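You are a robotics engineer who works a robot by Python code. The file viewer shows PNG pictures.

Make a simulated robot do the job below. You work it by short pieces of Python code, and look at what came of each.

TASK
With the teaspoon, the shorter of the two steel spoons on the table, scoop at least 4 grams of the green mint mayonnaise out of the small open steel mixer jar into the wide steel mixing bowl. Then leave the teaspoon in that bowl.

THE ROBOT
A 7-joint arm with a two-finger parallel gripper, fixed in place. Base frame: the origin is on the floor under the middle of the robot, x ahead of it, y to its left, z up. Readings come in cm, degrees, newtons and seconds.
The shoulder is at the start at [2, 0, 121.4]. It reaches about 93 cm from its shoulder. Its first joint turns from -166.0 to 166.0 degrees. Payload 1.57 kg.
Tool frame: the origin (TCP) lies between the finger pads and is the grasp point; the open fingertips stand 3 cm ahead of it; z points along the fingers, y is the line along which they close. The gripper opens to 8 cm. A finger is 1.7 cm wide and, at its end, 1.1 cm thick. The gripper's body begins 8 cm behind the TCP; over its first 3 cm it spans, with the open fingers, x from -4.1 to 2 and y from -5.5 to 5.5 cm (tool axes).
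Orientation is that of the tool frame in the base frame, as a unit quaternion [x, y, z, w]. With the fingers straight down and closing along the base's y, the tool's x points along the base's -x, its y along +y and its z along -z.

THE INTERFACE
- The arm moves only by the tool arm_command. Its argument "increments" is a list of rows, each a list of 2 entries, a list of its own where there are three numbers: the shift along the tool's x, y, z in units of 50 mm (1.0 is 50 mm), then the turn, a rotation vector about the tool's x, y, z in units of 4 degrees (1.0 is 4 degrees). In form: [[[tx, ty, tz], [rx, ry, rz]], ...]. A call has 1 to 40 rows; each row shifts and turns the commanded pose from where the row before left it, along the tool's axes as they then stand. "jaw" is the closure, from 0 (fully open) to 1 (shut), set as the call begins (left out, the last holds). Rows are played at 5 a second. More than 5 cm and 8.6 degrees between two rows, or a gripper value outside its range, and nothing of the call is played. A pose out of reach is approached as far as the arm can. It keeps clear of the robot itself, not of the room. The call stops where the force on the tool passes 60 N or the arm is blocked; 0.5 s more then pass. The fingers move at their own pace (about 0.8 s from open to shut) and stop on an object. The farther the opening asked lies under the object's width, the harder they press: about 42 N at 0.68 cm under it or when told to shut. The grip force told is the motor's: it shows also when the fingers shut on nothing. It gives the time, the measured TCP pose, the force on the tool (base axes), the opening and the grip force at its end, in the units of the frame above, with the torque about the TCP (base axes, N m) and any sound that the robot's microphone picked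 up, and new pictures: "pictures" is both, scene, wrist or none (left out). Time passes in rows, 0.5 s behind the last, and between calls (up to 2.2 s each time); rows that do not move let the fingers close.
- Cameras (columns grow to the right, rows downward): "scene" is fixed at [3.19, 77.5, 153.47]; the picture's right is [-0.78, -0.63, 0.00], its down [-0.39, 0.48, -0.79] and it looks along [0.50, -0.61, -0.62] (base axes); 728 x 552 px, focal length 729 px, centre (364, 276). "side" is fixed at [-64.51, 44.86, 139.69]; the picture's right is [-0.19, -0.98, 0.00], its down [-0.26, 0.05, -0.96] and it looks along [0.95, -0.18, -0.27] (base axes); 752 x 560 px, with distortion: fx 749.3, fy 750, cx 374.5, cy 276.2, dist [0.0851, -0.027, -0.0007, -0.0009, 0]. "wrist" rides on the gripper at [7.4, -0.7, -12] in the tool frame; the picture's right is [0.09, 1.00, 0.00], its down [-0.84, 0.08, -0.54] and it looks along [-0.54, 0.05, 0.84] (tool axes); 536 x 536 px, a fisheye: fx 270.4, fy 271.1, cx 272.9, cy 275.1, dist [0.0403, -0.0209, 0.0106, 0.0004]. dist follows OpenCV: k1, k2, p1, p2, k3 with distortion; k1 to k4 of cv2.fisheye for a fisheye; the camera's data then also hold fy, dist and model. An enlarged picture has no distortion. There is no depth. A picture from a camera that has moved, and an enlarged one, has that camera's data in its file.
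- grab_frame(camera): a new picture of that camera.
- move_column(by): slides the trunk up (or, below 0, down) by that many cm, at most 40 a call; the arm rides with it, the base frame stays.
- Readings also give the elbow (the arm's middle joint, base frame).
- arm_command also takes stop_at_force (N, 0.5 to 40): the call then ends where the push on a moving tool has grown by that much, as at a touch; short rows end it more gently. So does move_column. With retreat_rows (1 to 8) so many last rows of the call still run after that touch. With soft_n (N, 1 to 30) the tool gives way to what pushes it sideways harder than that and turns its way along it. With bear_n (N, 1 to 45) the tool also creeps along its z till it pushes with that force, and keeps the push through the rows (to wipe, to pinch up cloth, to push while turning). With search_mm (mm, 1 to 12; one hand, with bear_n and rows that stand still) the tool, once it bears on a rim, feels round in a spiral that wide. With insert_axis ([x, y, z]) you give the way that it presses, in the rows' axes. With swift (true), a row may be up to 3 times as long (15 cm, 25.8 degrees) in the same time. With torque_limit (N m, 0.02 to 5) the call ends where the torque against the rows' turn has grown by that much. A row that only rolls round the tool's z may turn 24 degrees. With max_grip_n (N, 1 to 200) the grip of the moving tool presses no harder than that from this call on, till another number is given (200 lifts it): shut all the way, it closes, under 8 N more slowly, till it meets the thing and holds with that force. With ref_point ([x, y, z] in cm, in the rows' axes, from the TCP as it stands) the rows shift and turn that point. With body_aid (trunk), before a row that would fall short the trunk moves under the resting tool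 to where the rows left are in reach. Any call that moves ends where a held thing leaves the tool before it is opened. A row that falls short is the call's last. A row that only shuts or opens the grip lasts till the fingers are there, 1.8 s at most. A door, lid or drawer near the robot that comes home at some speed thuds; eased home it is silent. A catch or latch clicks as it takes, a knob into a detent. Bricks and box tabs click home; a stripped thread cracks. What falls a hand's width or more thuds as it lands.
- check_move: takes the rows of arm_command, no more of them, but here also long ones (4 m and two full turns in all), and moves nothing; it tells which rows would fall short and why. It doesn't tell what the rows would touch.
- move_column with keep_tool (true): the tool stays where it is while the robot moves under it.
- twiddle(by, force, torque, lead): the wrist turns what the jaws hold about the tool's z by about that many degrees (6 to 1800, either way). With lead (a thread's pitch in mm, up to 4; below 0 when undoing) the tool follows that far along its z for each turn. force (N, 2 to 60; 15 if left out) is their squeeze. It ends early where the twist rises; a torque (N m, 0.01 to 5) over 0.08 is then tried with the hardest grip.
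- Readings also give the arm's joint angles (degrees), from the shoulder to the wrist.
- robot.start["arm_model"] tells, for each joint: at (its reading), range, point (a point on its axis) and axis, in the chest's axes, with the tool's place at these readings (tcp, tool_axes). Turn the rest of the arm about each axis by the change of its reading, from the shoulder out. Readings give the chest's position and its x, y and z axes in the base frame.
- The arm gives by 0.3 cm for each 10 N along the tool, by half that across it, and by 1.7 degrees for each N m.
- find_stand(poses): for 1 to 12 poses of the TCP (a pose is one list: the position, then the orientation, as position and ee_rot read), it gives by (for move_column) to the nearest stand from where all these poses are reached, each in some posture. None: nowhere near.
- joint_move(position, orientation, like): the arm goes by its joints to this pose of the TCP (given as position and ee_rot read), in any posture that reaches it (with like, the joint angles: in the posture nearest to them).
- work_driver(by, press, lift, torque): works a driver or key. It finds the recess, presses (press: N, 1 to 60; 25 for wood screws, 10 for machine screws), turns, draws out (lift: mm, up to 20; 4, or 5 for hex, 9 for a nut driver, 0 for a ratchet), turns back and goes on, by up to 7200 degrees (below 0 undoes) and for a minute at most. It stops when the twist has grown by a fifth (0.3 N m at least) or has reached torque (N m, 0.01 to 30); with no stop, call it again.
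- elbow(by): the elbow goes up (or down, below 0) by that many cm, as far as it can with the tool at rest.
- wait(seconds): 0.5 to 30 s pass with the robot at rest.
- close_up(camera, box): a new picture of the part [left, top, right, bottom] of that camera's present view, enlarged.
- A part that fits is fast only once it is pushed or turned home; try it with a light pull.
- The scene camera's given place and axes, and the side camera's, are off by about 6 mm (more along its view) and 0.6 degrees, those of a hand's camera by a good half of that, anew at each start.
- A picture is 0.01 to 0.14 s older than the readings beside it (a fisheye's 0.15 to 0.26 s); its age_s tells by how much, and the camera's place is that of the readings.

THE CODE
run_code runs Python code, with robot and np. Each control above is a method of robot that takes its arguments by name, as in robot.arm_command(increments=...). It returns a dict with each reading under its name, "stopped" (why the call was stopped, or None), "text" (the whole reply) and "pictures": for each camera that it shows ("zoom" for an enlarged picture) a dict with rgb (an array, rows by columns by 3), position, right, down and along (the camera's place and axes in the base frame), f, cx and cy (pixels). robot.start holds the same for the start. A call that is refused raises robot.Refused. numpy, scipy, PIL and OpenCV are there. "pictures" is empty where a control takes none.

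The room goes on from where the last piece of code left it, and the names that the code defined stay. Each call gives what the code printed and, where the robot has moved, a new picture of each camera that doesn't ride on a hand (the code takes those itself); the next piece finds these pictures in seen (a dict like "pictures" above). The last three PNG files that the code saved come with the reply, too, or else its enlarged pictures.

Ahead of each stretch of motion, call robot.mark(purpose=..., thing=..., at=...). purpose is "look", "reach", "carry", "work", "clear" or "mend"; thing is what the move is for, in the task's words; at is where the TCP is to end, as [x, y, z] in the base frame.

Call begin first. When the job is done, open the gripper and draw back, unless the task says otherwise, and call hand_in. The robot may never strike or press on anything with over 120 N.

Request:
begin()

```text
The code runs in /workdir/runs/start0.
t: 0.0
position: [38.31, 9.02, 124.45]
ee_rot: [0.001, 1.0, 0.0, -0.001]
force: [0.2, 0.4, 0.9]
wrist_torque: [0.01, 0.02, 0.03]
gripper_width: 7.98
grip_force: 0.0
joint angles: [-11.3, 2.2, 2.6, 111.0, -0.1, 66.8, 14.0]
elbow: [6.71, 1.06, 157.09]
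trunk travel left (down, up): [-39.4, 8.6]
chest position: [0.01, -0.04, 121.33]
chest axes: [[1.0, 0.0, 0.0], [0.0, 1.0, 0.0], [0.0, 0.0, 1.0]]
at 0 s; pictures: scene, side
```

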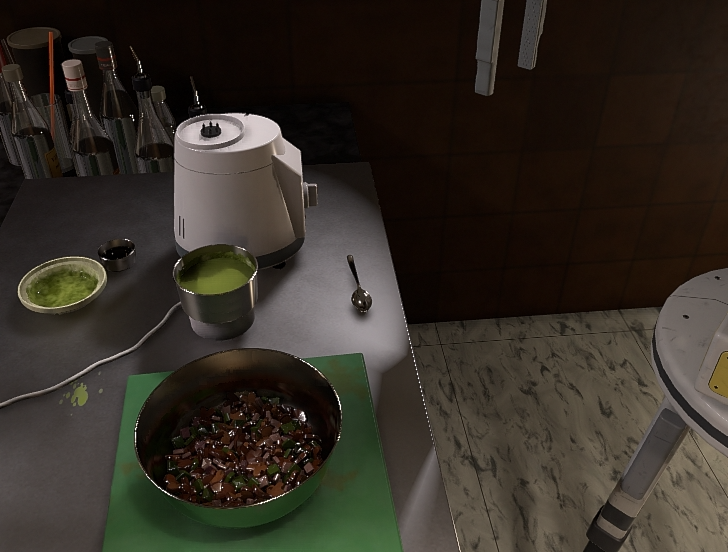

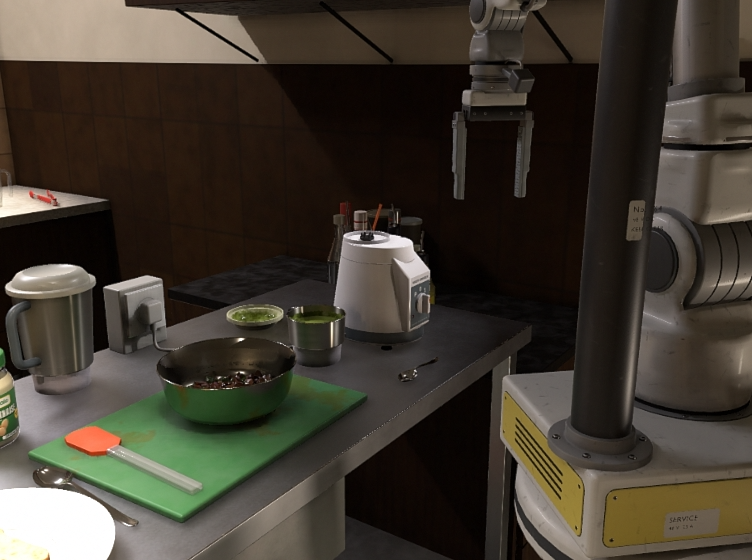

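```python
import numpy as np, cv2
from PIL import Image
print(robot.start.keys())
for k,v in robot.start.items():
    if k!='pictures': print(k,v)
for k,v in robot.start['pictures'].items():
    print(k,{a:b for a,b in v.items() if a!='rgb'})
z1=robot.close_up(camera='scene',box=[310,235,410,335])
z2=robot.close_up(camera='side',box=[375,335,455,400])
z3=robot.close_up(camera='scene',box=[155,225,285,345])
for z in (z1,z2,z3):
    print({k:{a:(b if a!='rgb' else b.shape) for a,b in v.items()} for k,v in z['pictures'].items()})
```

```text
dict_keys(['stopped', 'text', 't', 'position', 'ee_rot', 'force', 'wrist_torque', 'gripper_width', 'grip_force', 'joint angles', 'elbow', 'trunk travel left (down, up)', 'chest position', 'chest axes', 'pictures', 'arm_model'])
stopped None
text t: 0.0
position: [38.31, 9.02, 124.45]
ee_rot: [0.001, 1.0, 0.0, -0.001]
force: [0.2, 0.4, 0.9]
wrist_torque: [0.01, 0.02, 0.03]
gripper_width: 7.98
grip_force: 0.0
joint angles: [-11.3, 2.2, 2.6, 111.0, -0.1, 66.8, 14.0]
elbow: [6.71, 1.06, 157.09]
trunk travel left (down, up): [-39.4, 8.6]
chest position: [0.01, -0.04, 121.33]
chest axes: [[1.0, 0.0, 0.0], [0.0, 1.0, 0.0], [0.0, 0.0, 1.0]]
t 0.0
position [38.31, 9.02, 124.45]
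ee_rot [0.001, 1.0, 0.0, -0.001]
force [0.2, 0.4, 0.9]
wrist_torque [0.01, 0.02, 0.03]
gripper_width 7.98
grip_force 0.0
joint angles [-11.3, 2.2, 2.6, 111.0, -0.1, 66.8, 14.0]
elbow [6.71, 1.06, 157.09]
trunk travel left (down, up) [-39.4, 8.6]
chest position [0.01, -0.04, 121.33]
chest axes [[1.0, 0.0, 0.0], [0.0, 1.0, 0.0], [0.0, 0.0, 1.0]]
arm_model {'at': [-11.3, 2.21, 2.65, 110.99, -0.12, 66.81, 13.99], 'range': [[-164.0, 164.0], [-84.0, 118.0], [-147.0, 147.0], [2.0, 147.0], [-164.0, 164.0], [-115.0, 115.0], [-172.0, 172.0]], 'point': [[2.0, 0.0, -14.0], [2.0, 0.0, 0.0], [2.41, 0.08, 10.79], [6.68, 1.1, 35.84], [17.69, 3.83, 34.7], [38.31, 8.97, 25.6], [38.31, 8.97, 18.6]], 'axis': [[0.0, 0.0, -1.0], [-0.196, 0.9806, 0.0], [0.0378, 0.0075, 0.9993], [-0.241, 0.9705, 0.0018], [0.8919, 0.2222, -0.3938], [-0.2418, 0.9703, -0.0001], [0.0, -0.0001, -1.0]], 'slides': [False, False, False, False, False, False, False], 'tcp': [38.31, 8.97, 3.1], 'tool_axes': [[-1.0, -0.0001, 0.0], [-0.0001, 1.0, -0.0001], [0.0, -0.0001, -1.0]]}
scene {'position': array([  3.19,  77.5 , 153.47]), 'right': array([-0.7774, -0.629 ,  0.    ]), 'down': array([-0.3874,  0.4789, -0.7878]), 'along': array([ 0.4955, -0.6124, -0.616 ]), 'f': 728.9, 'cx': 364.0, 'cy': 276.0, 'age_s': 0.1}
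wrist {'position': array([ 30.95,   8.38, 136.41]), 'right': array([-9.110e-02,  9.958e-01,  7.000e-04]), 'down': array([0.8369, 0.0763, 0.542 ]), 'along': array([ 0.5397,  0.05  , -0.8404]), 'f': 270.4, 'cx': 272.9, 'cy': 275.1, 'fy': 271.1, 'dist': array([ 0.0403, -0.0209,  0.0106,  0.0004]), 'model': 'fisheye', 'age_s': 0.193}
side {'position': array([-64.51,  44.86, 139.69]), 'right': array([-0.1913, -0.9815,  0.    ]), 'down': array([-0.262 ,  0.0511, -0.9637]), 'along': array([ 0.9459, -0.1843, -0.2669]), 'f': 749.3, 'cx': 374.5, 'cy': 276.2, 'fy': 750.0, 'dist': array([ 0.0851, -0.027 , -0.0007, -0.0009,  0.    ]), 'model': 'radial', 'age_s': 0.066}
{'zoom': {'position': array([  3.19,  77.5 , 153.47]), 'right': array([-0.7774, -0.629 ,  0.    ]), 'down': array([-0.3874,  0.4789, -0.7878]), 'along': array([ 0.4955, -0.6124, -0.616 ]), 'f': 4023.7, 'cx': 386.1, 'cy': 226.3, 'age_s': 0.1, 'rgb': (552, 728, 3)}}
{'zoom': {'position': array([-64.51,  44.86, 139.69]), 'right': array([-0.1913, -0.9815,  0.    ]), 'down': array([-0.262 ,  0.0511, -0.9637]), 'along': array([ 0.9459, -0.1843, -0.2669]), 'f': 6486.4, 'cx': 25.7, 'cy': -507.9, 'age_s': 0.066, 'rgb': (561, 752, 3)}}
{'zoom': {'position': array([  3.19,  77.5 , 153.47]), 'right': array([-0.7774, -0.629 ,  0.    ]), 'down': array([-0.3874,  0.4789, -0.7878]), 'along': array([ 0.4955, -0.6124, -0.616 ]), 'f': 3353.1, 'cx': 1026.4, 'cy': 234.6, 'age_s': 0.1, 'rgb': (552, 728, 3)}}
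at 0 s; pictures: 002_zoom.png, 003_zoom.png, 004_zoom.png
```

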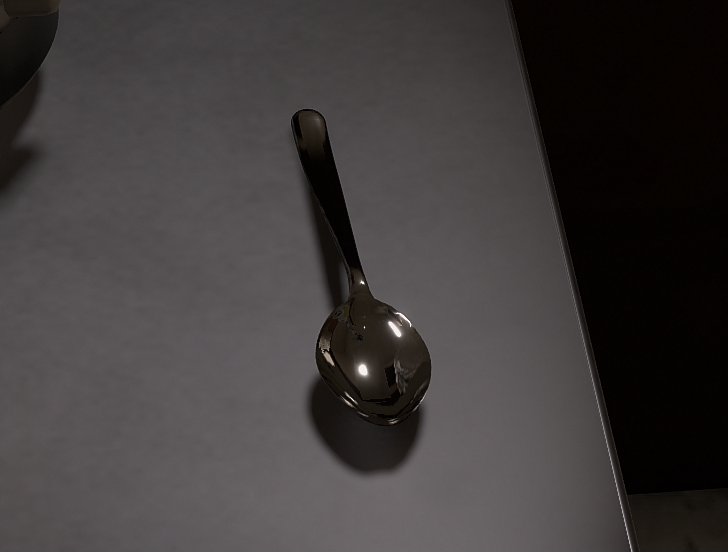

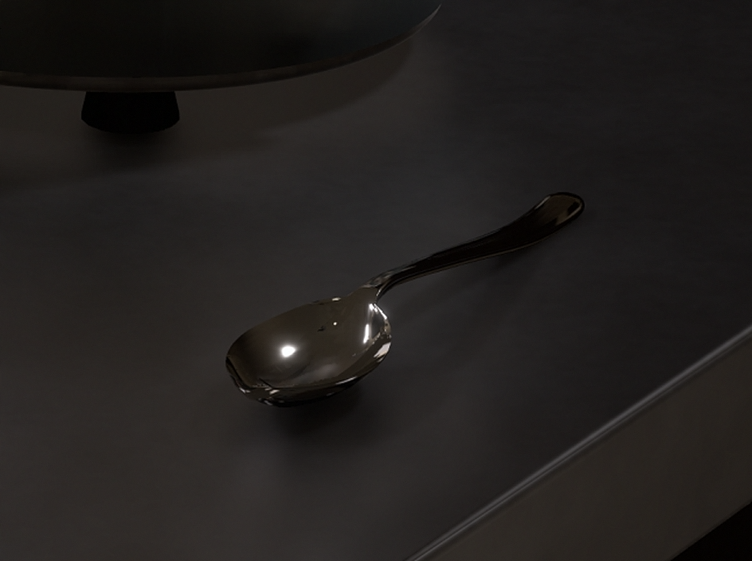

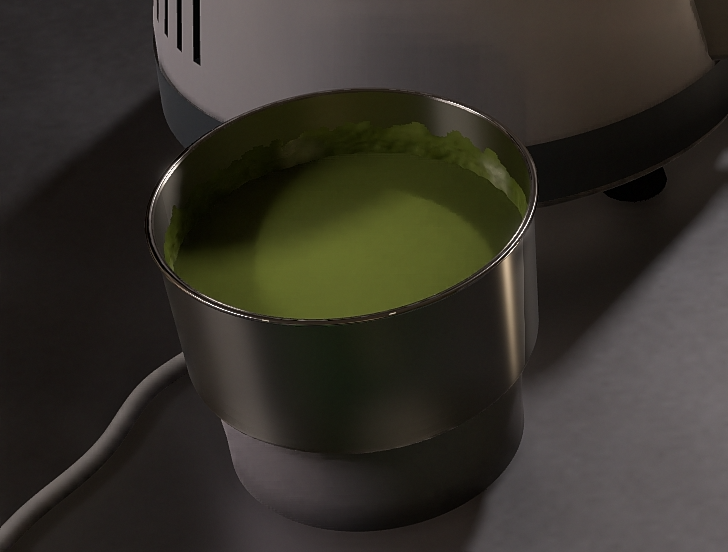

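```python
Z1,Z2,Z3=[z['pictures']['zoom'] for z in (z1,z2,z3)]
Z4=robot.close_up(camera='side',box=[270,290,365,375])['pictures']['zoom']
W0=robot.grab_frame(camera='wrist')['pictures']['wrist']
Z5=robot.close_up(camera='side',box=[140,320,310,440])['pictures']['zoom']
def save(p,name,gain=1.0,scale=1):
    a=np.asarray(p['rgb'] if isinstance(p,dict) else p).astype(float)/255
    a=(a**(1/gain)*255).astype(np.uint8)
    im=Image.fromarray(a)
    if scale!=1: im=im.resize((int(im.width*scale),int(im.height*scale)),Image.LANCZOS)
    im.save(name)
save(Z4,'a.png',1.4);save(W0,'b.png',1.4,1.5);save(Z5,'c.png',1.4)
```

```text
at 0 s; pictures: a.png, b.png, c.png
```

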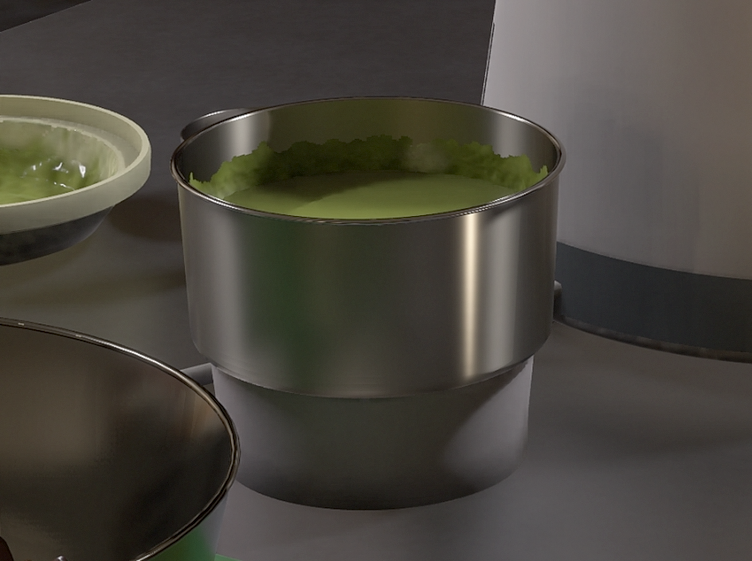

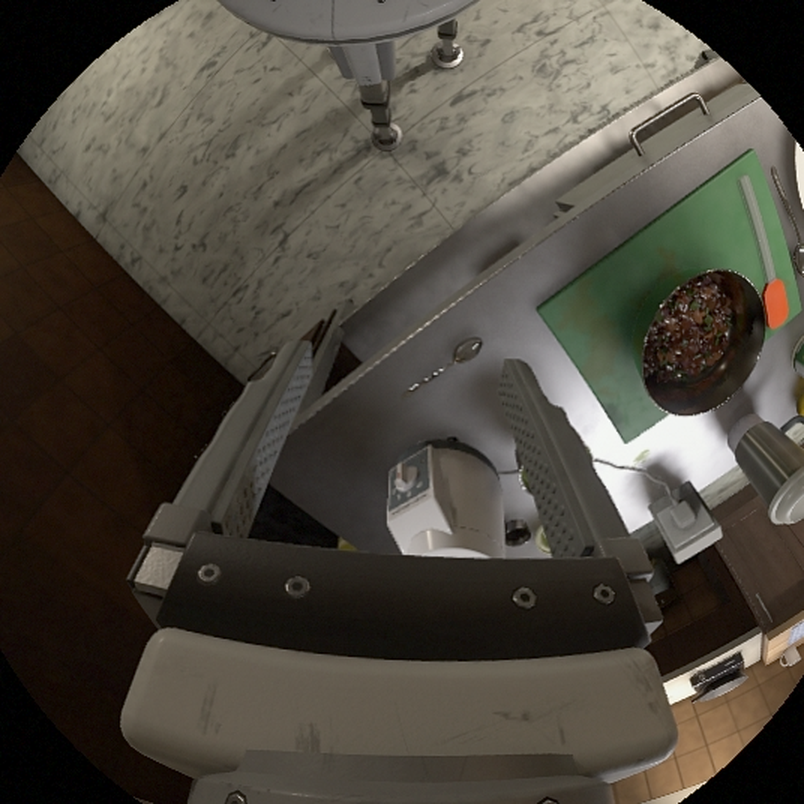

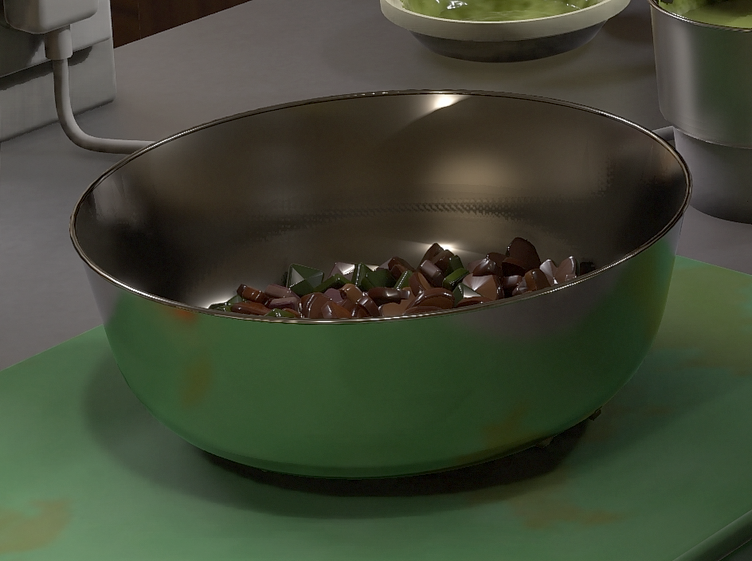

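```python
Z6=robot.close_up(camera='wrist',box=[255,200,345,290])['pictures']['zoom']
Z7=robot.close_up(camera='scene',box=[450,0,580,110])['pictures']['zoom']
Z8=robot.close_up(camera='side',box=[430,100,560,210])['pictures']['zoom']
save(Z6,'a.png',1.4);save(Z7,'b.png',1.4);save(Z8,'c.png',1.4)
for z in (Z6,Z7,Z8): print({a:(b if a!='rgb' else b.shape) for a,b in z.items()})
```

```text
{'position': array([ 30.95,   8.38, 136.41]), 'right': array([-9.110e-02,  9.958e-01,  7.000e-04]), 'down': array([0.8369, 0.0763, 0.542 ]), 'along': array([ 0.5397,  0.05  , -0.8404]), 'f': 1547.4, 'cx': 104.4, 'cy': 448.5, 'age_s': 0.193, 'rgb': (536, 536, 3)}
{'position': array([  3.19,  77.5 , 153.47]), 'right': array([-0.7774, -0.629 ,  0.    ]), 'down': array([-0.3874,  0.4789, -0.7878]), 'along': array([ 0.4955, -0.6124, -0.616 ]), 'f': 3657.9, 'cx': -393.7, 'cy': 1385.0, 'age_s': 0.1, 'rgb': (552, 728, 3)}
{'position': array([-64.51,  44.86, 139.69]), 'right': array([-0.1913, -0.9815,  0.    ]), 'down': array([-0.262 ,  0.0511, -0.9637]), 'along': array([ 0.9459, -0.1843, -0.2669]), 'f': 3843.1, 'cx': -239.1, 'cy': 897.9, 'age_s': 0.066, 'rgb': (561, 752, 3)}
at 0 s; pictures: a.png, b.png, c.png
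```

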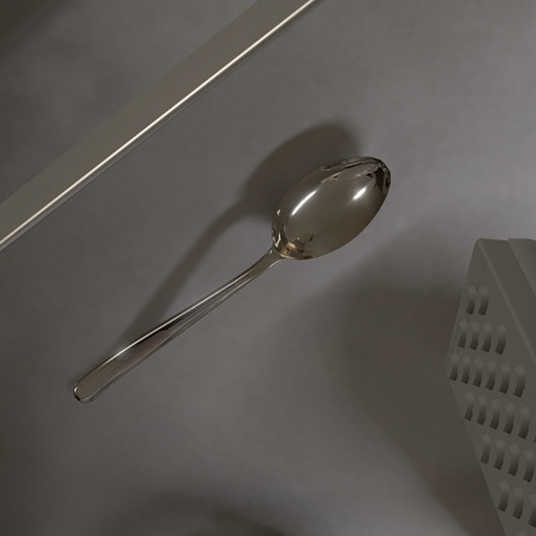

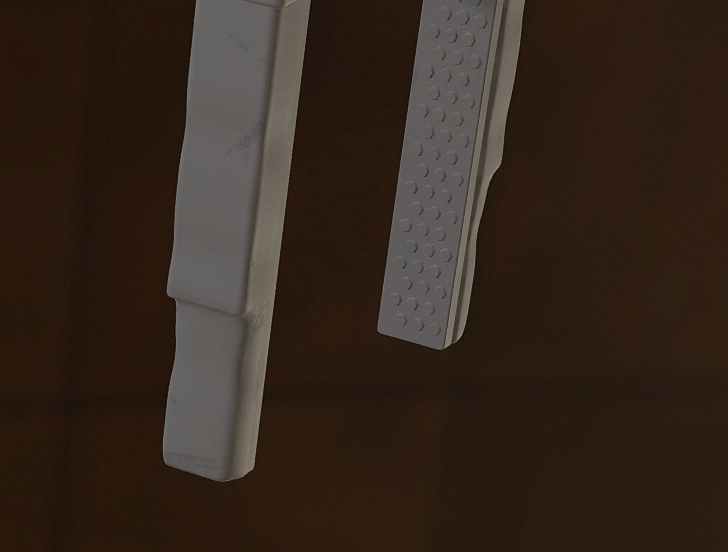

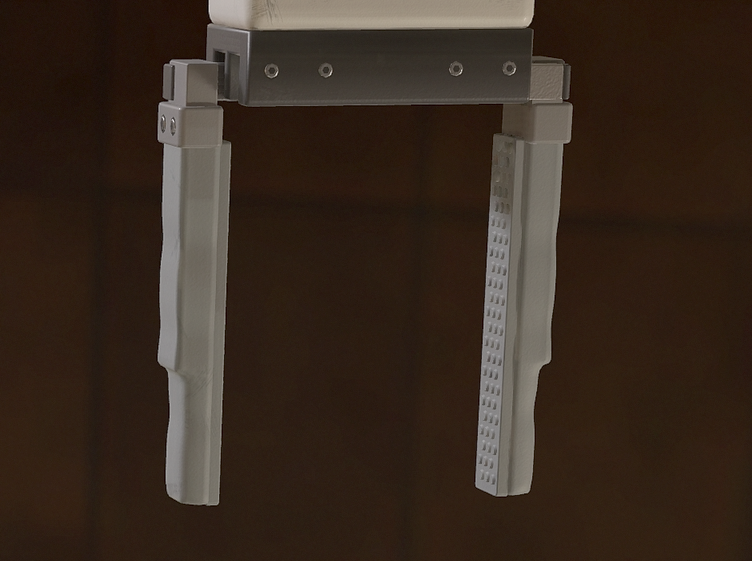

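```python
from scipy.spatial.transform import Rotation as Rot
from scipy.optimize import least_squares
np.set_printoptions(precision=2,suppress=True)
def camR(c): 
    M=np.array([c['right'],c['down'],c['along']],float)
    u,s,vt=np.linalg.svd(M); return u@vt
def ray(c,uv):
    u,v=uv
    fy=c.get('fy',c['f'])
    K=np.array([[c['f'],0,c['cx']],[0,fy,c['cy']],[0,0,1]])
    m=c.get('model')
    p=np.array([[[u,v]]],float)
    if m=='fisheye': x,y=cv2.fisheye.undistortPoints(p,K,np.array(c['dist']))[0,0]
    elif m=='radial': x,y=cv2.undistortPoints(p,K,np.array(c['dist']))[0,0]
    else: x,y=(u-c['cx'])/c['f'],(v-c['cy'])/fy
    d=camR(c).T@np.array([x,y,1]); return np.array(c['position'],float),d/np.linalg.norm(d)
def proj(c,P):
    P=np.atleast_2d(P).astype(float)
    q=(P-c['position'])@camR(c).T
    fy=c.get('fy',c['f'])
    K=np.array([[c['f'],0,c['cx']],[0,fy,c['cy']],[0,0,1]])
    m=c.get('model')
    if m=='fisheye': return cv2.fisheye.projectPoints(q[None],np.zeros(3),np.zeros(3),K,np.array(c['dist']))[0][0]
    if m=='radial': return cv2.projectPoints(q,np.zeros(3),np.zeros(3),K,np.array(c['dist']))[0][:,0]
    return np.c_[c['f']*q[:,0]/q[:,2]+c['cx'],fy*q[:,1]/q[:,2]+c['cy']]
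def tri(obs):
    A=np.zeros((3,3));b=np.zeros(3);rs=[ray(c,uv) for c,uv in obs]
    for o,d in rs:
        M=np.eye(3)-np.outer(d,d);A+=M;b+=M@o
    P=np.linalg.solve(A,b)
    return P,np.array([np.linalg.norm(np.cross(P-o,d)) for o,d in rs])
def onz(c,uv,z):
    o,d=ray(c,uv);return o+d*(z-o[2])/d[2]
S0=robot.start['pictures']['scene'];D0=robot.start['pictures']['side']
print('end',tri([(Z1,(307,110)),(Z2,(577,196)),(Z6,(77,397))]))
print('neck',tri([(Z1,(360,288)),(Z2,(372,287)),(Z6,(274,255))]))
print('tip',tri([(Z1,(386,424)),(Z2,(240,394)),(Z6,(385,163))]))
for P in ([38.31-.85,5.02,121.45],[38.31+.85,5.02,121.45],[38.31-.85,13.02,121.45]):
    print(P,proj(Z7,P),proj(Z8,P),proj(Z6,P))
```

```text
end (array([60.13,  9.56, 88.23]), array([0.63, 0.94, 0.59]))
neck (array([53.24, 15.72, 89.44]), array([0.62, 0.88, 0.5 ]))
tip (array([49.85, 19.01, 88.9 ]), array([0.52, 0.69, 0.4 ]))
[37.46, 5.02, 121.45] [[461.   358.24]] [[454.05 502.79]] [[-279.56  165.01]]
[39.160000000000004, 5.02, 121.45] [[393.21 339.39]] [[432.61 493.03]] [[-272.88  311.23]]
[37.46, 13.02, 121.45] [[274.38 476.14]] [[182.07 512.01]] [[485.34 229.79]]
at 0 s; pictures: none, as the robot has not moved
```

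```python
def cu(cam,u,v,h=45):
    W,H={'scene':(728,552),'side':(752,560),'wrist':(536,536)}[cam]
    w=h*W/H
    l=min(max(u-w,0),W-2*w);t=min(max(v-h,0),H-2*h)
    return robot.close_up(camera=cam,box=[int(l),int(t),int(l+2*w),int(t+2*h)])['pictures']['zoom']
def montage(zs,name,gain=1.4):
    H=max(z['rgb'].shape[0] for z in zs)
    ims=[np.pad(z['rgb'],((0,H-z['rgb'].shape[0]),(0,0),(0,0))) for z in zs]
    save(np.hstack(ims),name,gain); print(name,'offsets',np.cumsum([0]+[i.shape[1] for i in ims]))
A1=[cu('scene',362,354),cu('side',367,395),cu('wrist',359,204)]
A2=[cu('scene',128,377),cu('side',180,518),cu('wrist',416,294)]
A3=[cu('scene',369,164),cu('side',531,327),cu('wrist',190,290)]
montage(A1,'a.png');montage(A2,'b.png');montage(A3,'c.png')
```

```text
a.png offsets [   0  728 1480 2016]
b.png offsets [   0  728 1480 2016]
c.png offsets [   0  728 1480 2016]
at 0 s; pictures: none, as the robot has not moved
```

View /workdir/runs/start0/a.png

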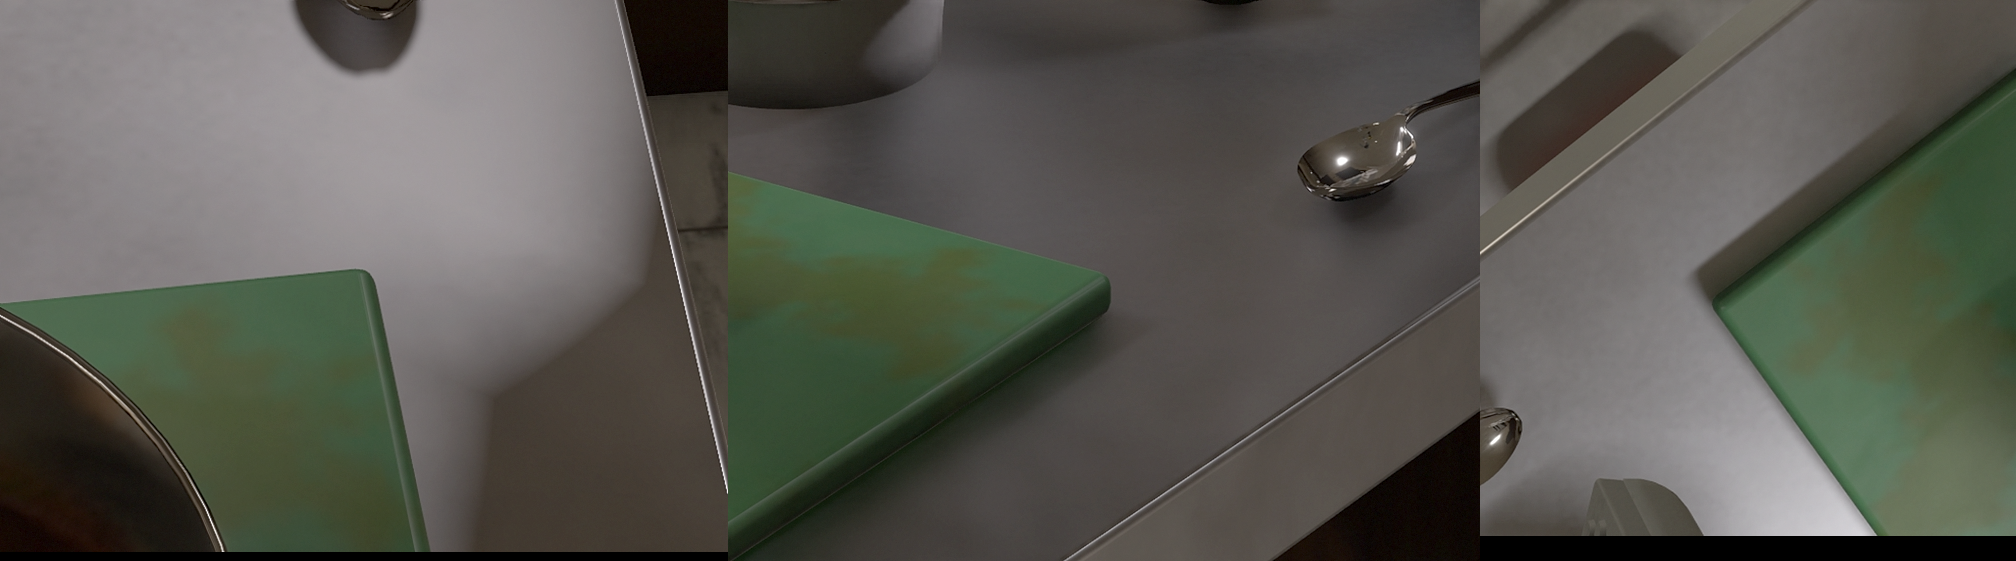

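View /workdir/runs/start0/b.png

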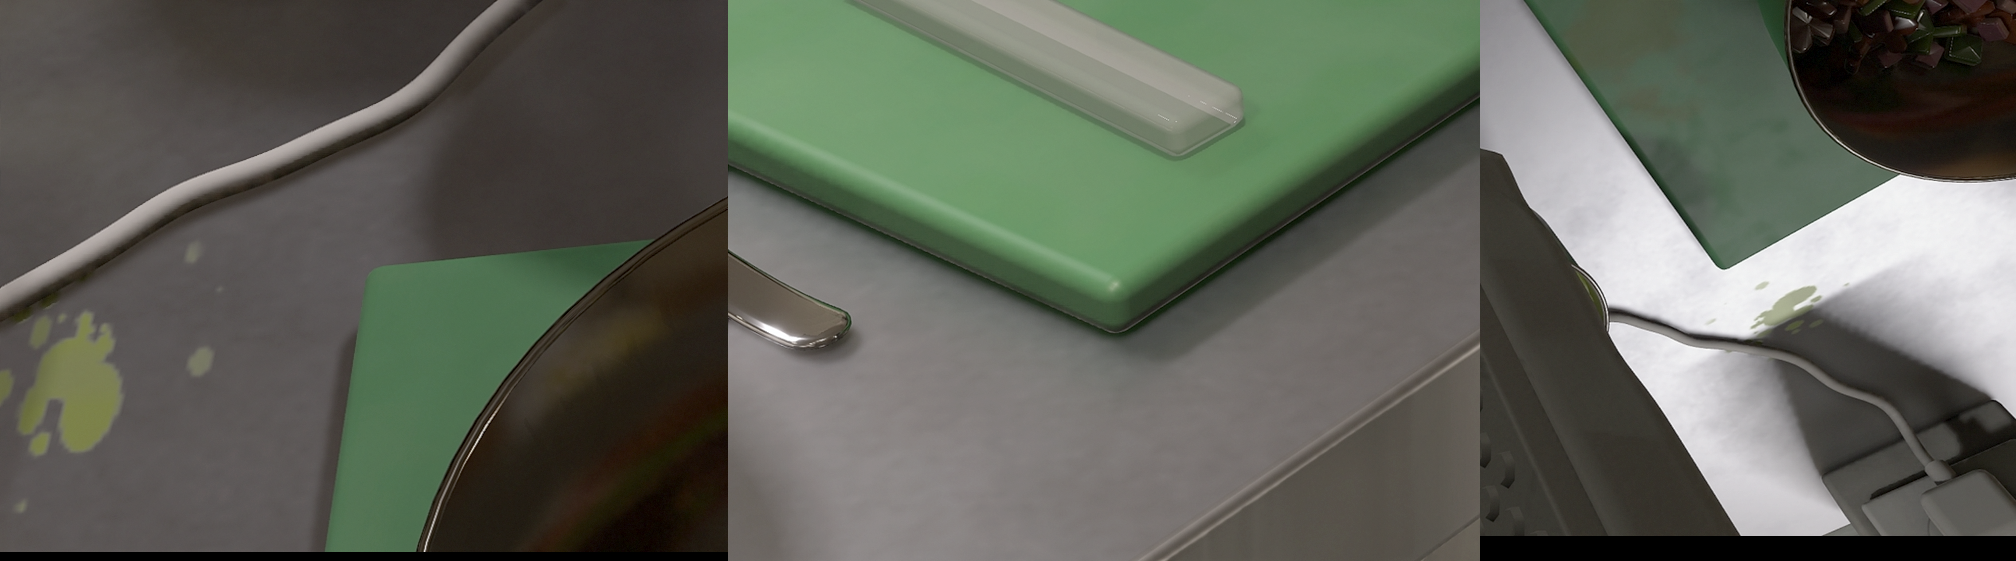

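View /workdir/runs/start0/c.png

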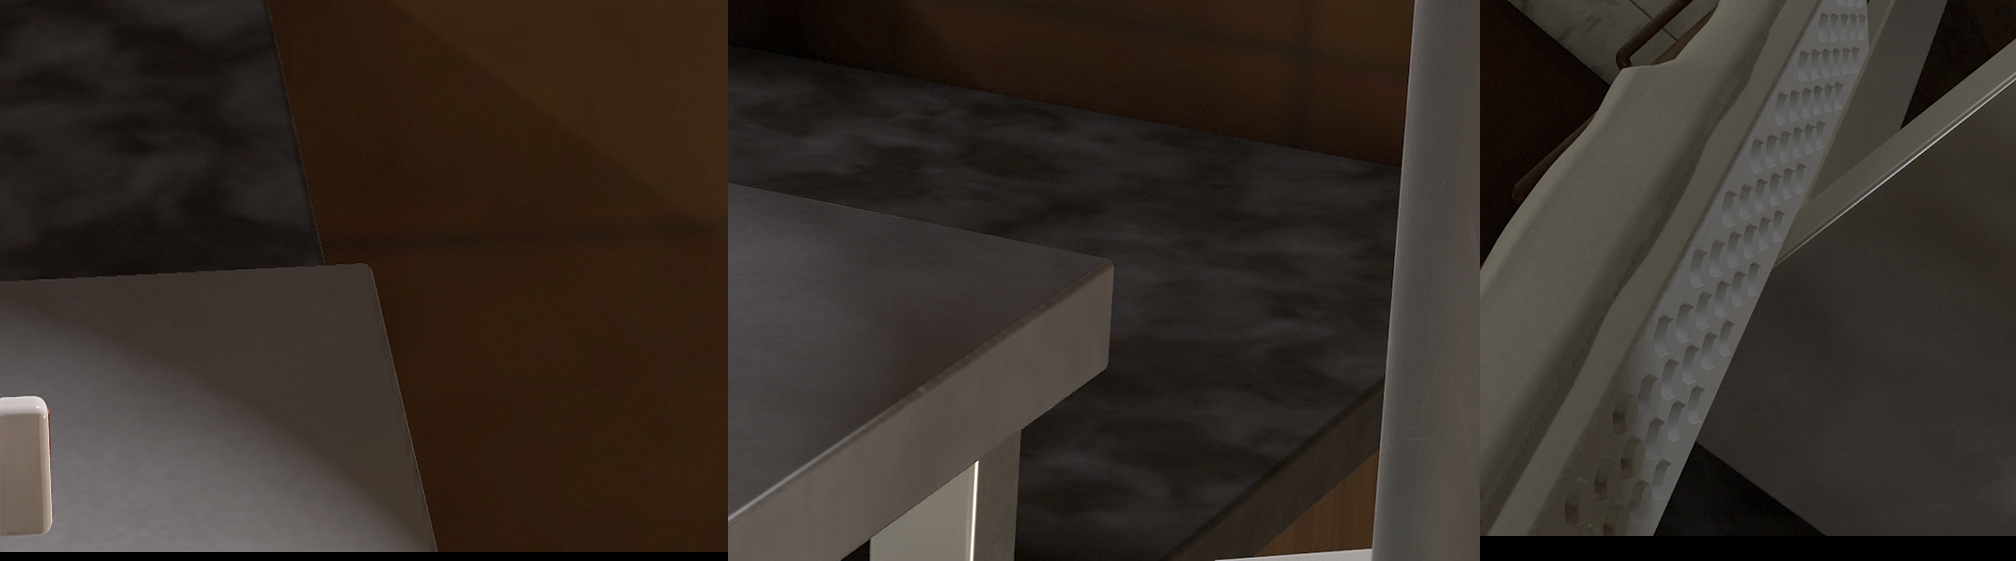

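```python
A4=[cu('wrist',495,115,40),robot.close_up(camera='side',box=[20,440,160,545])['pictures']['zoom']]
Z9=robot.close_up(camera='scene',box=[120,335,360,535])['pictures']['zoom']
montage(A4,'a.png');save(Z9,'b.png',1.4)
A5=[cu('scene',212,130),cu('side',368,237)]
montage(A5,'c.png')
```

```text
a.png offsets [   0  536 1288]
c.png offsets [   0  728 1480]
at 0 s; pictures: a.png, b.png, c.png
```

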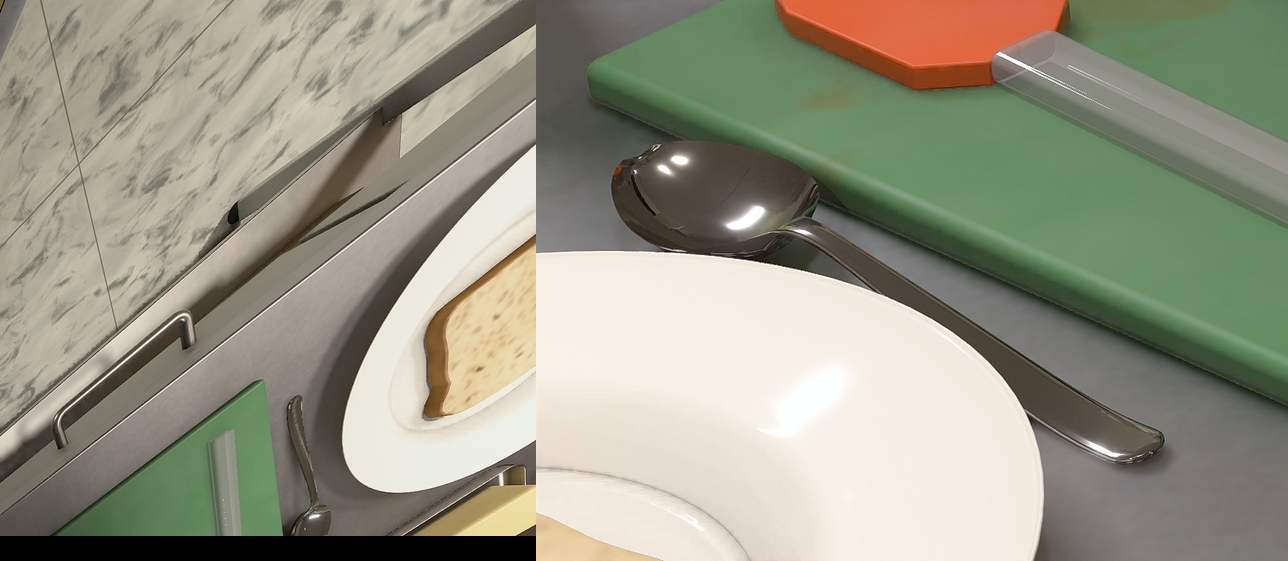

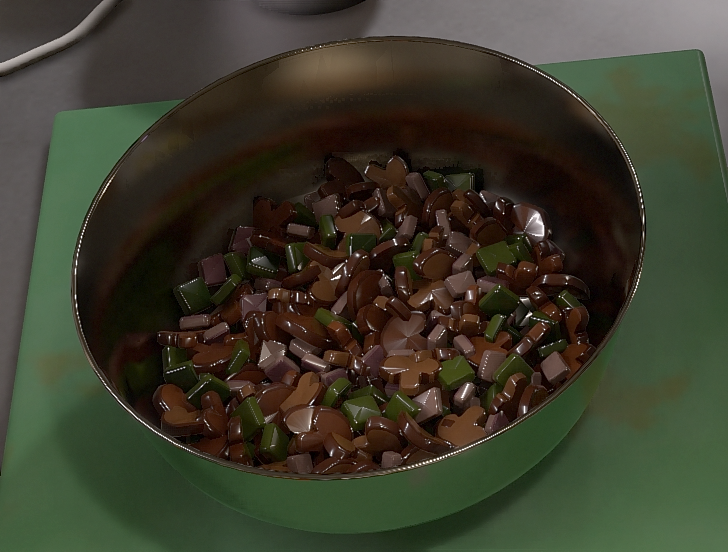

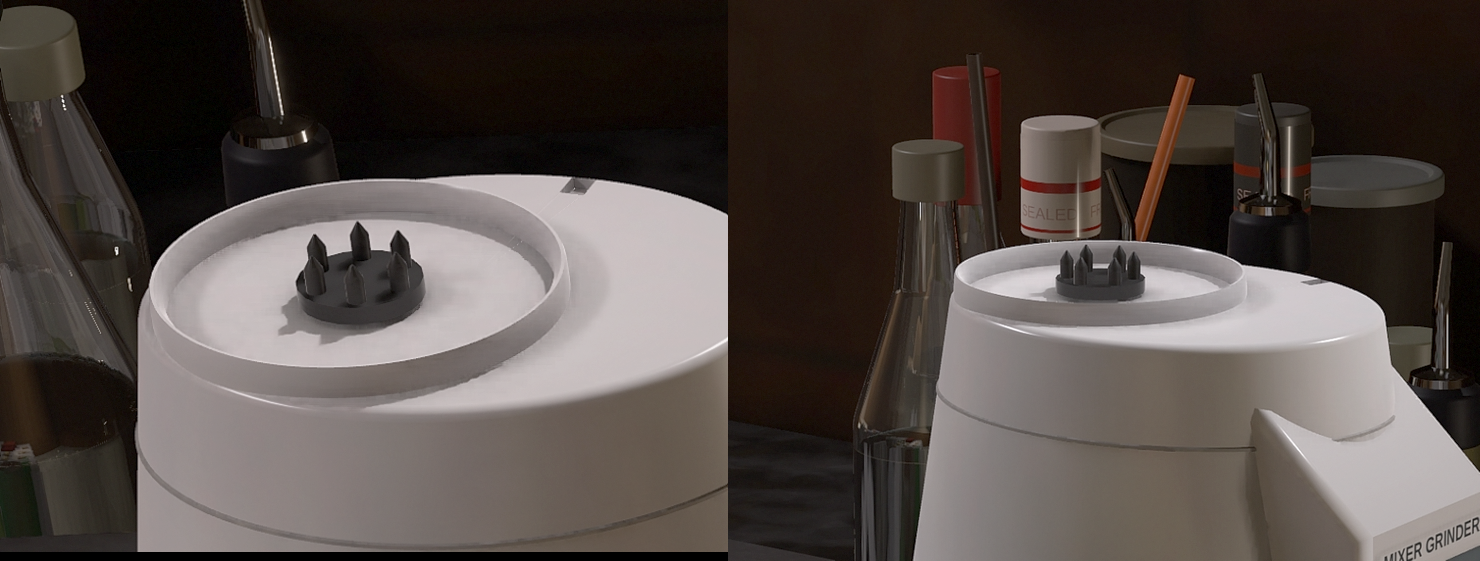

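```python
def camname(c):
    p=np.array(c['position'])
    if np.linalg.norm(p-S0['position'])<0.1: return 0
    if np.linalg.norm(p-D0['position'])<0.1: return 1
    return 2
CAL=np.zeros((3,6))
def cc(c,cal=None):
    cal=CAL if cal is None else cal
    x=cal[camname(c)]
    R=camR(c)
    d=dict(c)
    d['position']=np.array(c['position'])+R.T@x[:3]
    R2=Rot.from_rotvec(np.radians(x[3:])).as_matrix()@R
    d['right'],d['down'],d['along']=R2
    return d
PTS={
'end':[(Z1,(307,110)),(Z2,(577,196)),(Z6,(77,397))],
'neck':[(Z1,(360,288)),(Z2,(372,287)),(Z6,(274,255))],
'tip':[(Z1,(386,424)),(Z2,(240,394)),(Z6,(385,163))],
'b1':[(A1[0],(365,274)),(A1[1],(1101-728,277)),(A1[2],(1720-1480,305))],
'b2':[(A2[0],(374,272)),(A2[2],(1724-1480,265))],
'b3':[(A2[1],(1116-728,288)),(A4[0],(261,382))],
'tc':[(A3[0],(367,266)),(A3[1],(1110-728,261))],
's1':[(A2[0],(201,361)),(A2[2],(1762-1480,286))],
's2':[(A2[0],(193,252)),(A2[2],(1711-1480,322))],
'coup':[(A5[0],(358,243)),(A5[1],(1100-728,250))],
'hole':[(A5[0],(578,185)),(A5[1],(1315-728,282))],
'bigend':[(A2[1],(843-728,332)),(A4[0],(297,396))],
}
KNOWN=[([37.46,5.02,121.45],[(Z7,(443,350)),(Z8,(497,496))]),
([39.16,5.02,121.45],[(Z7,(377,333)),(Z8,(476,486))]),
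([37.46,13.02,121.45],[(Z7,(254,469)),(Z8,(219,504)),(Z6,(477,238))])]
CIRC={'jar':([64,33,97,4.7],[(Z3,[(147,225),(175,162),(250,110),(365,89),(470,108),(535,185),(500,257),(420,304),(315,322),(220,307),(165,268)]),(Z4,[(173,162),(230,119),(370,97),(500,114),(564,157),(500,202),(370,221),(240,208)])]),
'bowl':([46,44,97,11],[(Z9,[(73,290),(115,170),(200,93),(300,50),(400,38),(500,55),(590,108),(643,225),(610,335),(520,420),(400,470),(300,477),(200,452),(110,385)]),(Z5,[(72,228),(150,147),(300,101),(440,92),(600,116),(691,190),(620,262),(480,305),(320,321),(170,304)])])}
def bundle():
    names=list(PTS);cn=list(CIRC)
    x0=np.r_[CAL.ravel(),np.concatenate([tri(PTS[n])[0] for n in names]),np.concatenate([CIRC[n][0] for n in cn])]
    sig=np.array([[.4,.4,.8,.4,.4,.4],[.4,.4,.8,.4,.4,.4],[.22,.22,.4,.22,.22,.22]])
    def res(x):
        cal=x[:18].reshape(3,6);r=[(cal/sig).ravel()]
        for i,n in enumerate(names):
            P=x[18+3*i:21+3*i]
            s=4 if n in('end','neck','tip','bigend') else 2.5
            for c,uv in PTS[n]: r.append((proj(cc(c,cal),P)[0]-uv)/s)
        for P,obs in KNOWN:
            for c,uv in obs:
                s=c['f']*0.08/np.linalg.norm(np.array(P)-c['position'])
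                r.append((proj(cc(c,cal),P)[0]-uv)/s)
        o=18+3*len(names)
        for i,n in enumerate(cn):
            q=x[o+4*i:o+4*i+4]
            for c,uvs in CIRC[n][1]:
                c2=cc(c,cal)
                r.append([(np.linalg.norm(onz(c2,uv,q[2])[:2]-q[:2])-q[3])/0.12 for uv in uvs])
        return np.concatenate(r)
    s=least_squares(res,x0,loss='soft_l1')
    cov=np.linalg.inv(s.jac.T@s.jac);sd=np.sqrt(np.diag(cov))
    out={n:s.x[18+3*i:21+3*i] for i,n in enumerate(names)}
    o=18+3*len(names)
    for i,n in enumerate(names): print(n,out[n],sd[18+3*i:21+3*i])
    for i,n in enumerate(cn): out[n]=s.x[o+4*i:o+4*i+4];print(n,out[n],sd[o+4*i:o+4*i+4])
    print(s.x[:18].reshape(3,6));print(s.cost,np.round(s.fun,1))
    return s.x[:18].reshape(3,6),out
CAL,G=bundle()
print('teaspoon',np.linalg.norm(G['end']-G['tip']),'other',np.linalg.norm(onz(cc(A4[1]),(622-536,160),G['bigend'][2]+1.2)-G['bigend']))
```

```text
end [59.62 10.02 88.49] [0.27 0.16 0.27]
neck [52.82 16.11 89.63] [0.22 0.14 0.25]
tip [49.44 19.42 89.08] [0.19 0.15 0.25]
b1 [44.58 25.91 89.25] [0.15 0.16 0.24]
b2 [63.97 46.62 89.18] [0.3  0.28 0.32]
b3 [16.11 52.57 89.08] [0.3  0.31 0.3 ]
tc [ 75.16 -14.13  88.19] [0.47 0.3  0.33]
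s1 [65.53 49.79 88.26] [0.31 0.3  0.34]
s2 [68.14 48.12 88.27] [0.33 0.3  0.34]
coup [ 74.97  20.48 108.97] [0.35 0.19 0.16]
hole [ 75.48  13.54 107.59] [0.37 0.18 0.17]
bigend [16.49 57.54 88.49] [0.36 0.35 0.34]
jar [63.85 31.65 96.77  5.28] [0.26 0.2  0.21 0.05]
bowl [43.07 47.17 97.1  10.12] [0.18 0.27 0.2  0.07]
[[-0.02 -0.02  0.35  0.09 -0.36  0.09]
 [-0.1   0.03  0.67  0.09  0.46  0.29]
 [ 0.05 -0.05 -0.16  0.03 -0.04  0.11]]
11.149099140474203 [-0.  -0.   0.4  0.2 -0.9  0.2 -0.3  0.1  0.8  0.2  1.1  0.7  0.2 -0.2
 -0.4  0.2 -0.2  0.5  0.4  0.  -0.6  0.  -0.7  0.2  0.6 -0.3 -0.7  0.2
 -0.4  0.2 -0.3  0.5  0.7 -0.2  0.4  0.1 -0.2 -0.2  0.7  0.4  1.1  0.1
  0.2  0.2  0.1  0.9 -0.1 -0.1 -0.3 -0.3  0.  -0.1 -0.1  0.1 -0.1 -0.1
 -0.  -0.6 -0.1 -0.1 -0.  -0.5 -0.   0.   0.  -0.1 -0.1  0.2  0.1 -0.3
 -0.1 -0.1 -0.4 -0.4  0.   0.3 -0.4 -0.  -0.6 -0.3 -0.6  0.   0.6 -0.1
  0.9 -0.  -0.1 -0.2  0.  -0.2  0.7 -0.1 -0.2  0.   0.   0.2  0.   0.1
 -0.3 -0.  -0.1  0.7 -1.4  0.3  0.1  0.1 -0.3  0.3 -0.1 -0.   0.4  0.2
 -0.1 -0.1 -0.1  0.1 -0.1  0.5  0.3 -0.4 -0.5 -0.2 -0.3  1.4 -0.3 -2.
  0.8  0.3 -0.9 -0.1  0.4]
teaspoon 13.867675194740043 other 18.677576691042646
at 0 s; pictures: none, as the robot has not moved
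```

```python
jar=G['jar'];bowl=G['bowl']
for c,uvs in ((Z3,[(375,152),(450,166),(500,193),(300,166)]),(Z4,[(380,170),(470,178),(290,179)])):
    for uv in uvs:
        zs=np.linspace(92,96.7,200)
        r=np.array([np.linalg.norm(onz(cc(c),uv,z)[:2]-jar[:2]) for z in zs])
        print(uv,zs[np.argmin(abs(r-4.95))].round(2),end='; ')
print()
A6=[cu('scene',295,200,60),cu('side',410,295,55)]
montage(A6,'a.png')
A7=cu('wrist',290,320,55);save(A7,'b.png',1.4,1.5)
save(Z2['rgb'][150:440,200:620],'c.png',2.0,3)
```

```text
(375, 152) 94.74; (450, 166) 94.6; (500, 193) 94.55; (300, 166) 94.6; (380, 170) 94.74; (470, 178) 94.74; (290, 179) 94.72; 
a.png offsets [   0  728 1480]
at 0 s; pictures: a.png, b.png, c.png
```

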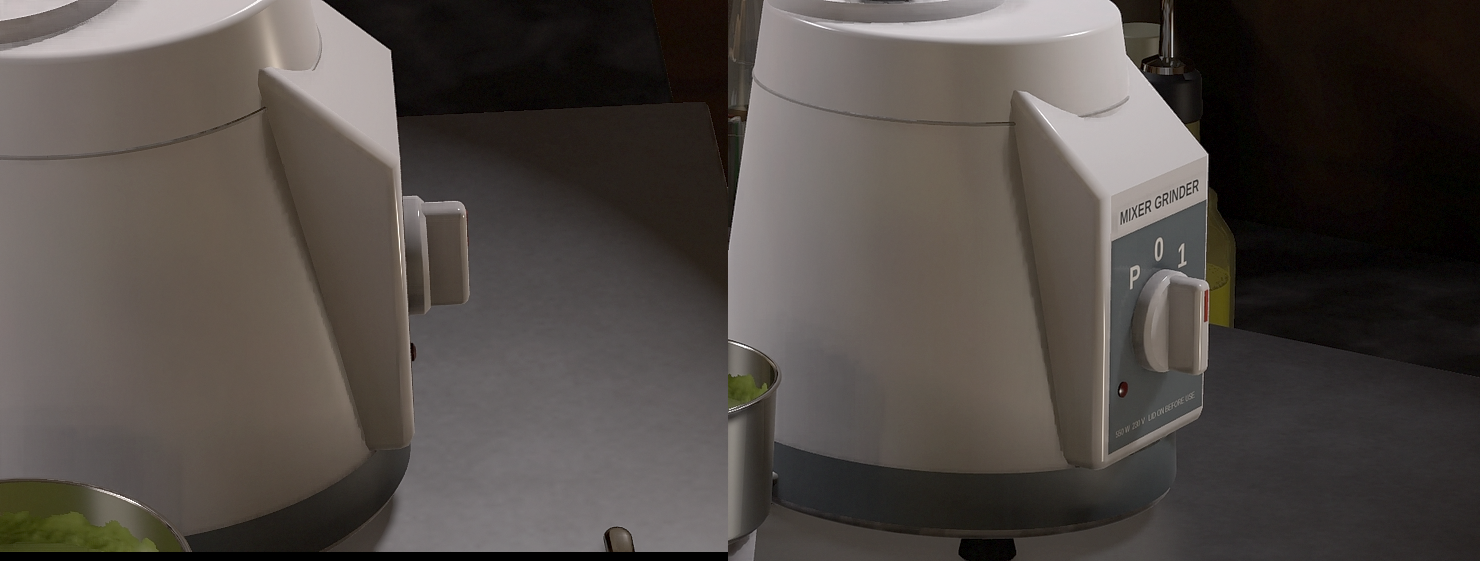

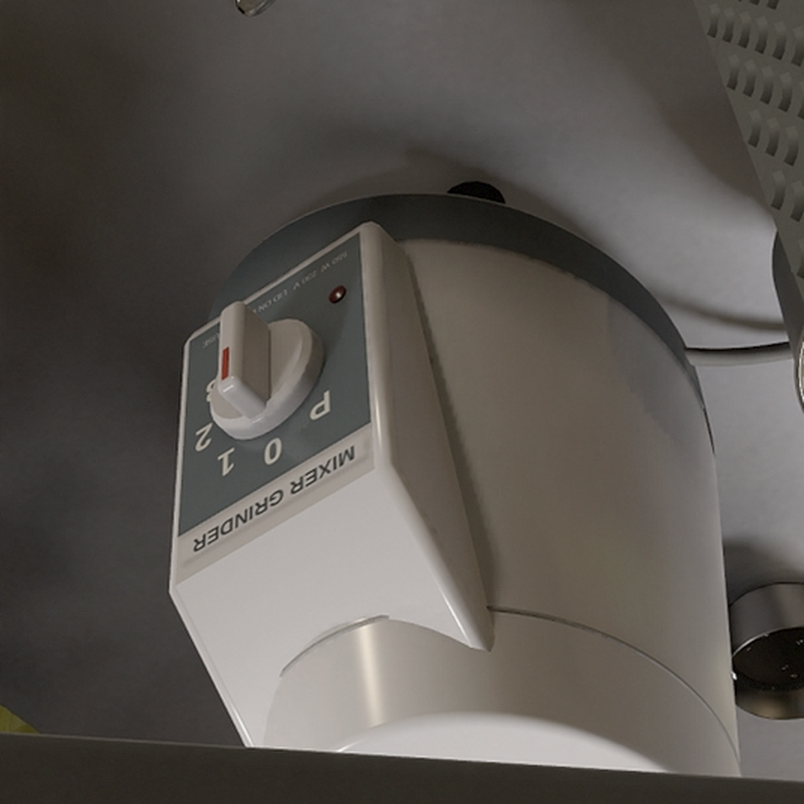

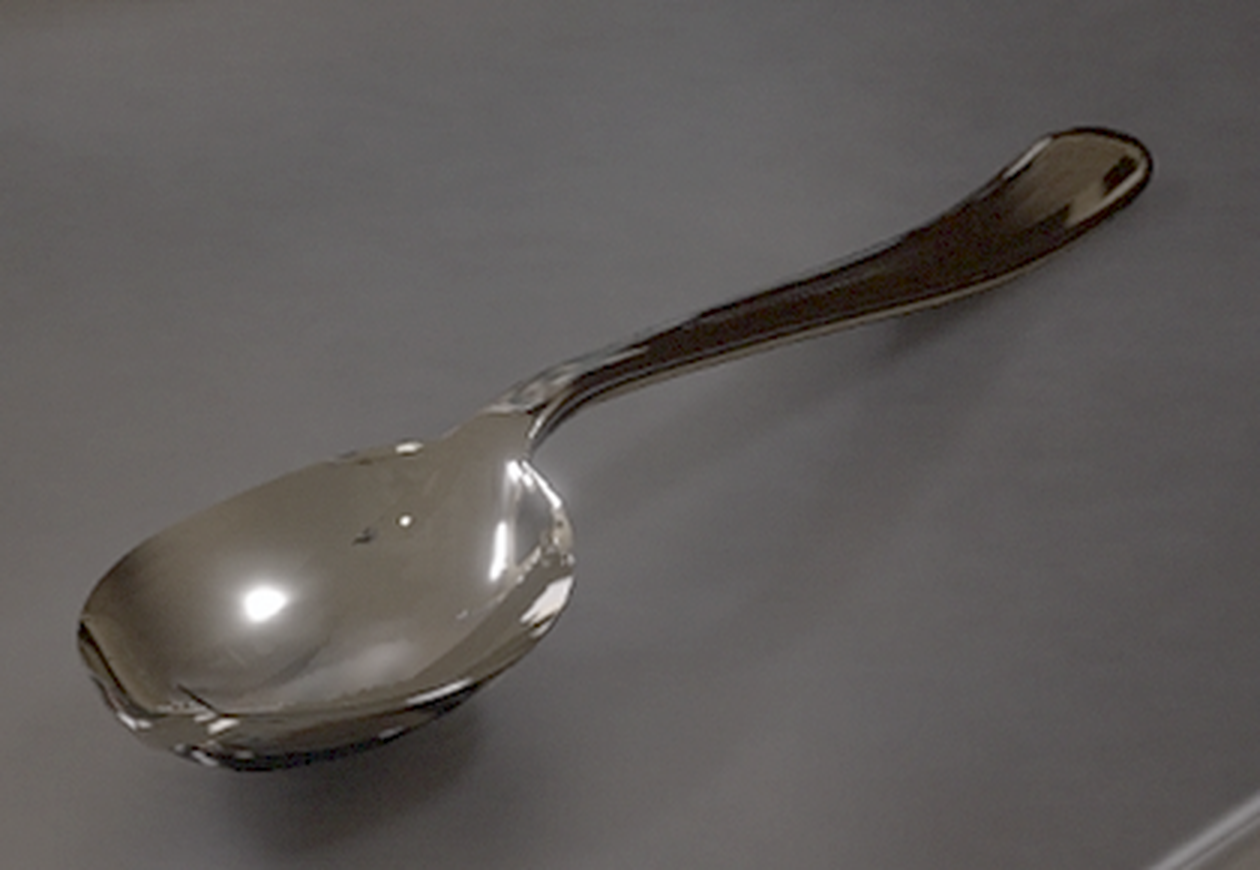

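```python
def T(obs): return tri([(cc(c),uv) for c,uv in obs])
u=G['tip']-G['end'];u[2]=0;u/=np.linalg.norm(u);n=np.array([u[1],-u[0],0]);ZZ=np.array([0,0,1.])
print('u',u,np.degrees(np.arctan2(u[1],u[0])))
def sp(P): d=P-G['end'];return np.array([d@u,d@n,P[2]-88.25])
MP={'knobtop':[(A6[0],(463,204)),(A6[1],(1202-728,282)),(A7,(226/1.5,392/1.5))],
'knobbot':[(A6[0],(467,302)),(A6[1],(1204-728,373)),(A7,(231/1.5,305/1.5))],
'panTL':[(A6[0],(396,166)),(A6[1],(1107-728,197)),(A7,(382/1.5,466/1.5))],
'panTR':[(A6[0],(391,50)),(A6[1],(1208-728,154)),(A7,(171/1.5,592/1.5))],
'led':[(A6[0],(413,351)),(A6[1],(1123-728,390)),(A7,(337/1.5,294/1.5))]}
for k,v in MP.items():
    P,e=T(v);print(k,P,e,sp(P))
def onplane(c,uv,P0,nn):
    o,d=ray(cc(c),uv);return o+d*((P0-o)@nn)/(d@nn)
for uv in [(1125,140),(1060,190),(1000,230),(900,272),(800,300),(700,335),(600,365),(540,390),(500,425),(130,725)]:
    print(sp(onplane(Z2,(uv[0]/3+200,uv[1]/3+150),G['end'],n)))
for a,b,z in [((292,125),(327,122),88.5),((303,165),(334,160),88.6),((320,205),(345,200),88.9),((347,267),(362,265),89.6),((316,355),(431,360),89.2)]:
    print(sp(onz(cc(Z1),a,z)),sp(onz(cc(Z1),b,z)))
A8=robot.close_up(camera='side',box=[420,0,580,130])['pictures']['zoom'];save(A8,'a.png',1.3)
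```

```text
u [-0.73  0.68  0.  ] 137.29983520701202
knobtop [65.63 10.4  98.6 ] [0.04 0.05 0.04] [-4.16  4.35 10.35]
knobbot [65.54 10.4  95.07] [0.07 0.1  0.05] [-4.09  4.29  6.82]
panTL [ 64.52  14.35 102.23] [0.06 0.07 0.03] [-0.67  6.5  13.98]
panTR [ 69.44   9.31 102.34] [0.04 0.01 0.03] [-7.71  6.13 14.09]
led [65.12 13.46 94.79] [0.04 0.03 0.02] [-1.71  6.26  6.54]
[-0.02 -0.    0.22]
[ 0.96 -0.    0.17]
[1.85 0.   0.18]
[ 3.33 -0.    0.37]
[ 4.78 -0.    0.67]
[6.21 0.   0.9 ]
[7.61 0.   1.17]
[ 8.44 -0.    1.28]
[ 8.98 -0.    1.22]
[13.83 -0.    0.85]
[0.62 0.54 0.25] [ 0.62 -0.41  0.25]
[2.56 0.5  0.35] [ 2.45 -0.35  0.35]
[4.72 0.34 0.65] [ 4.6  -0.34  0.65]
[8.25 0.13 1.35] [ 8.22 -0.26  1.35]
[11.1   1.31  0.95] [11.69 -1.48  0.95]
at 0 s; pictures: a.png
```

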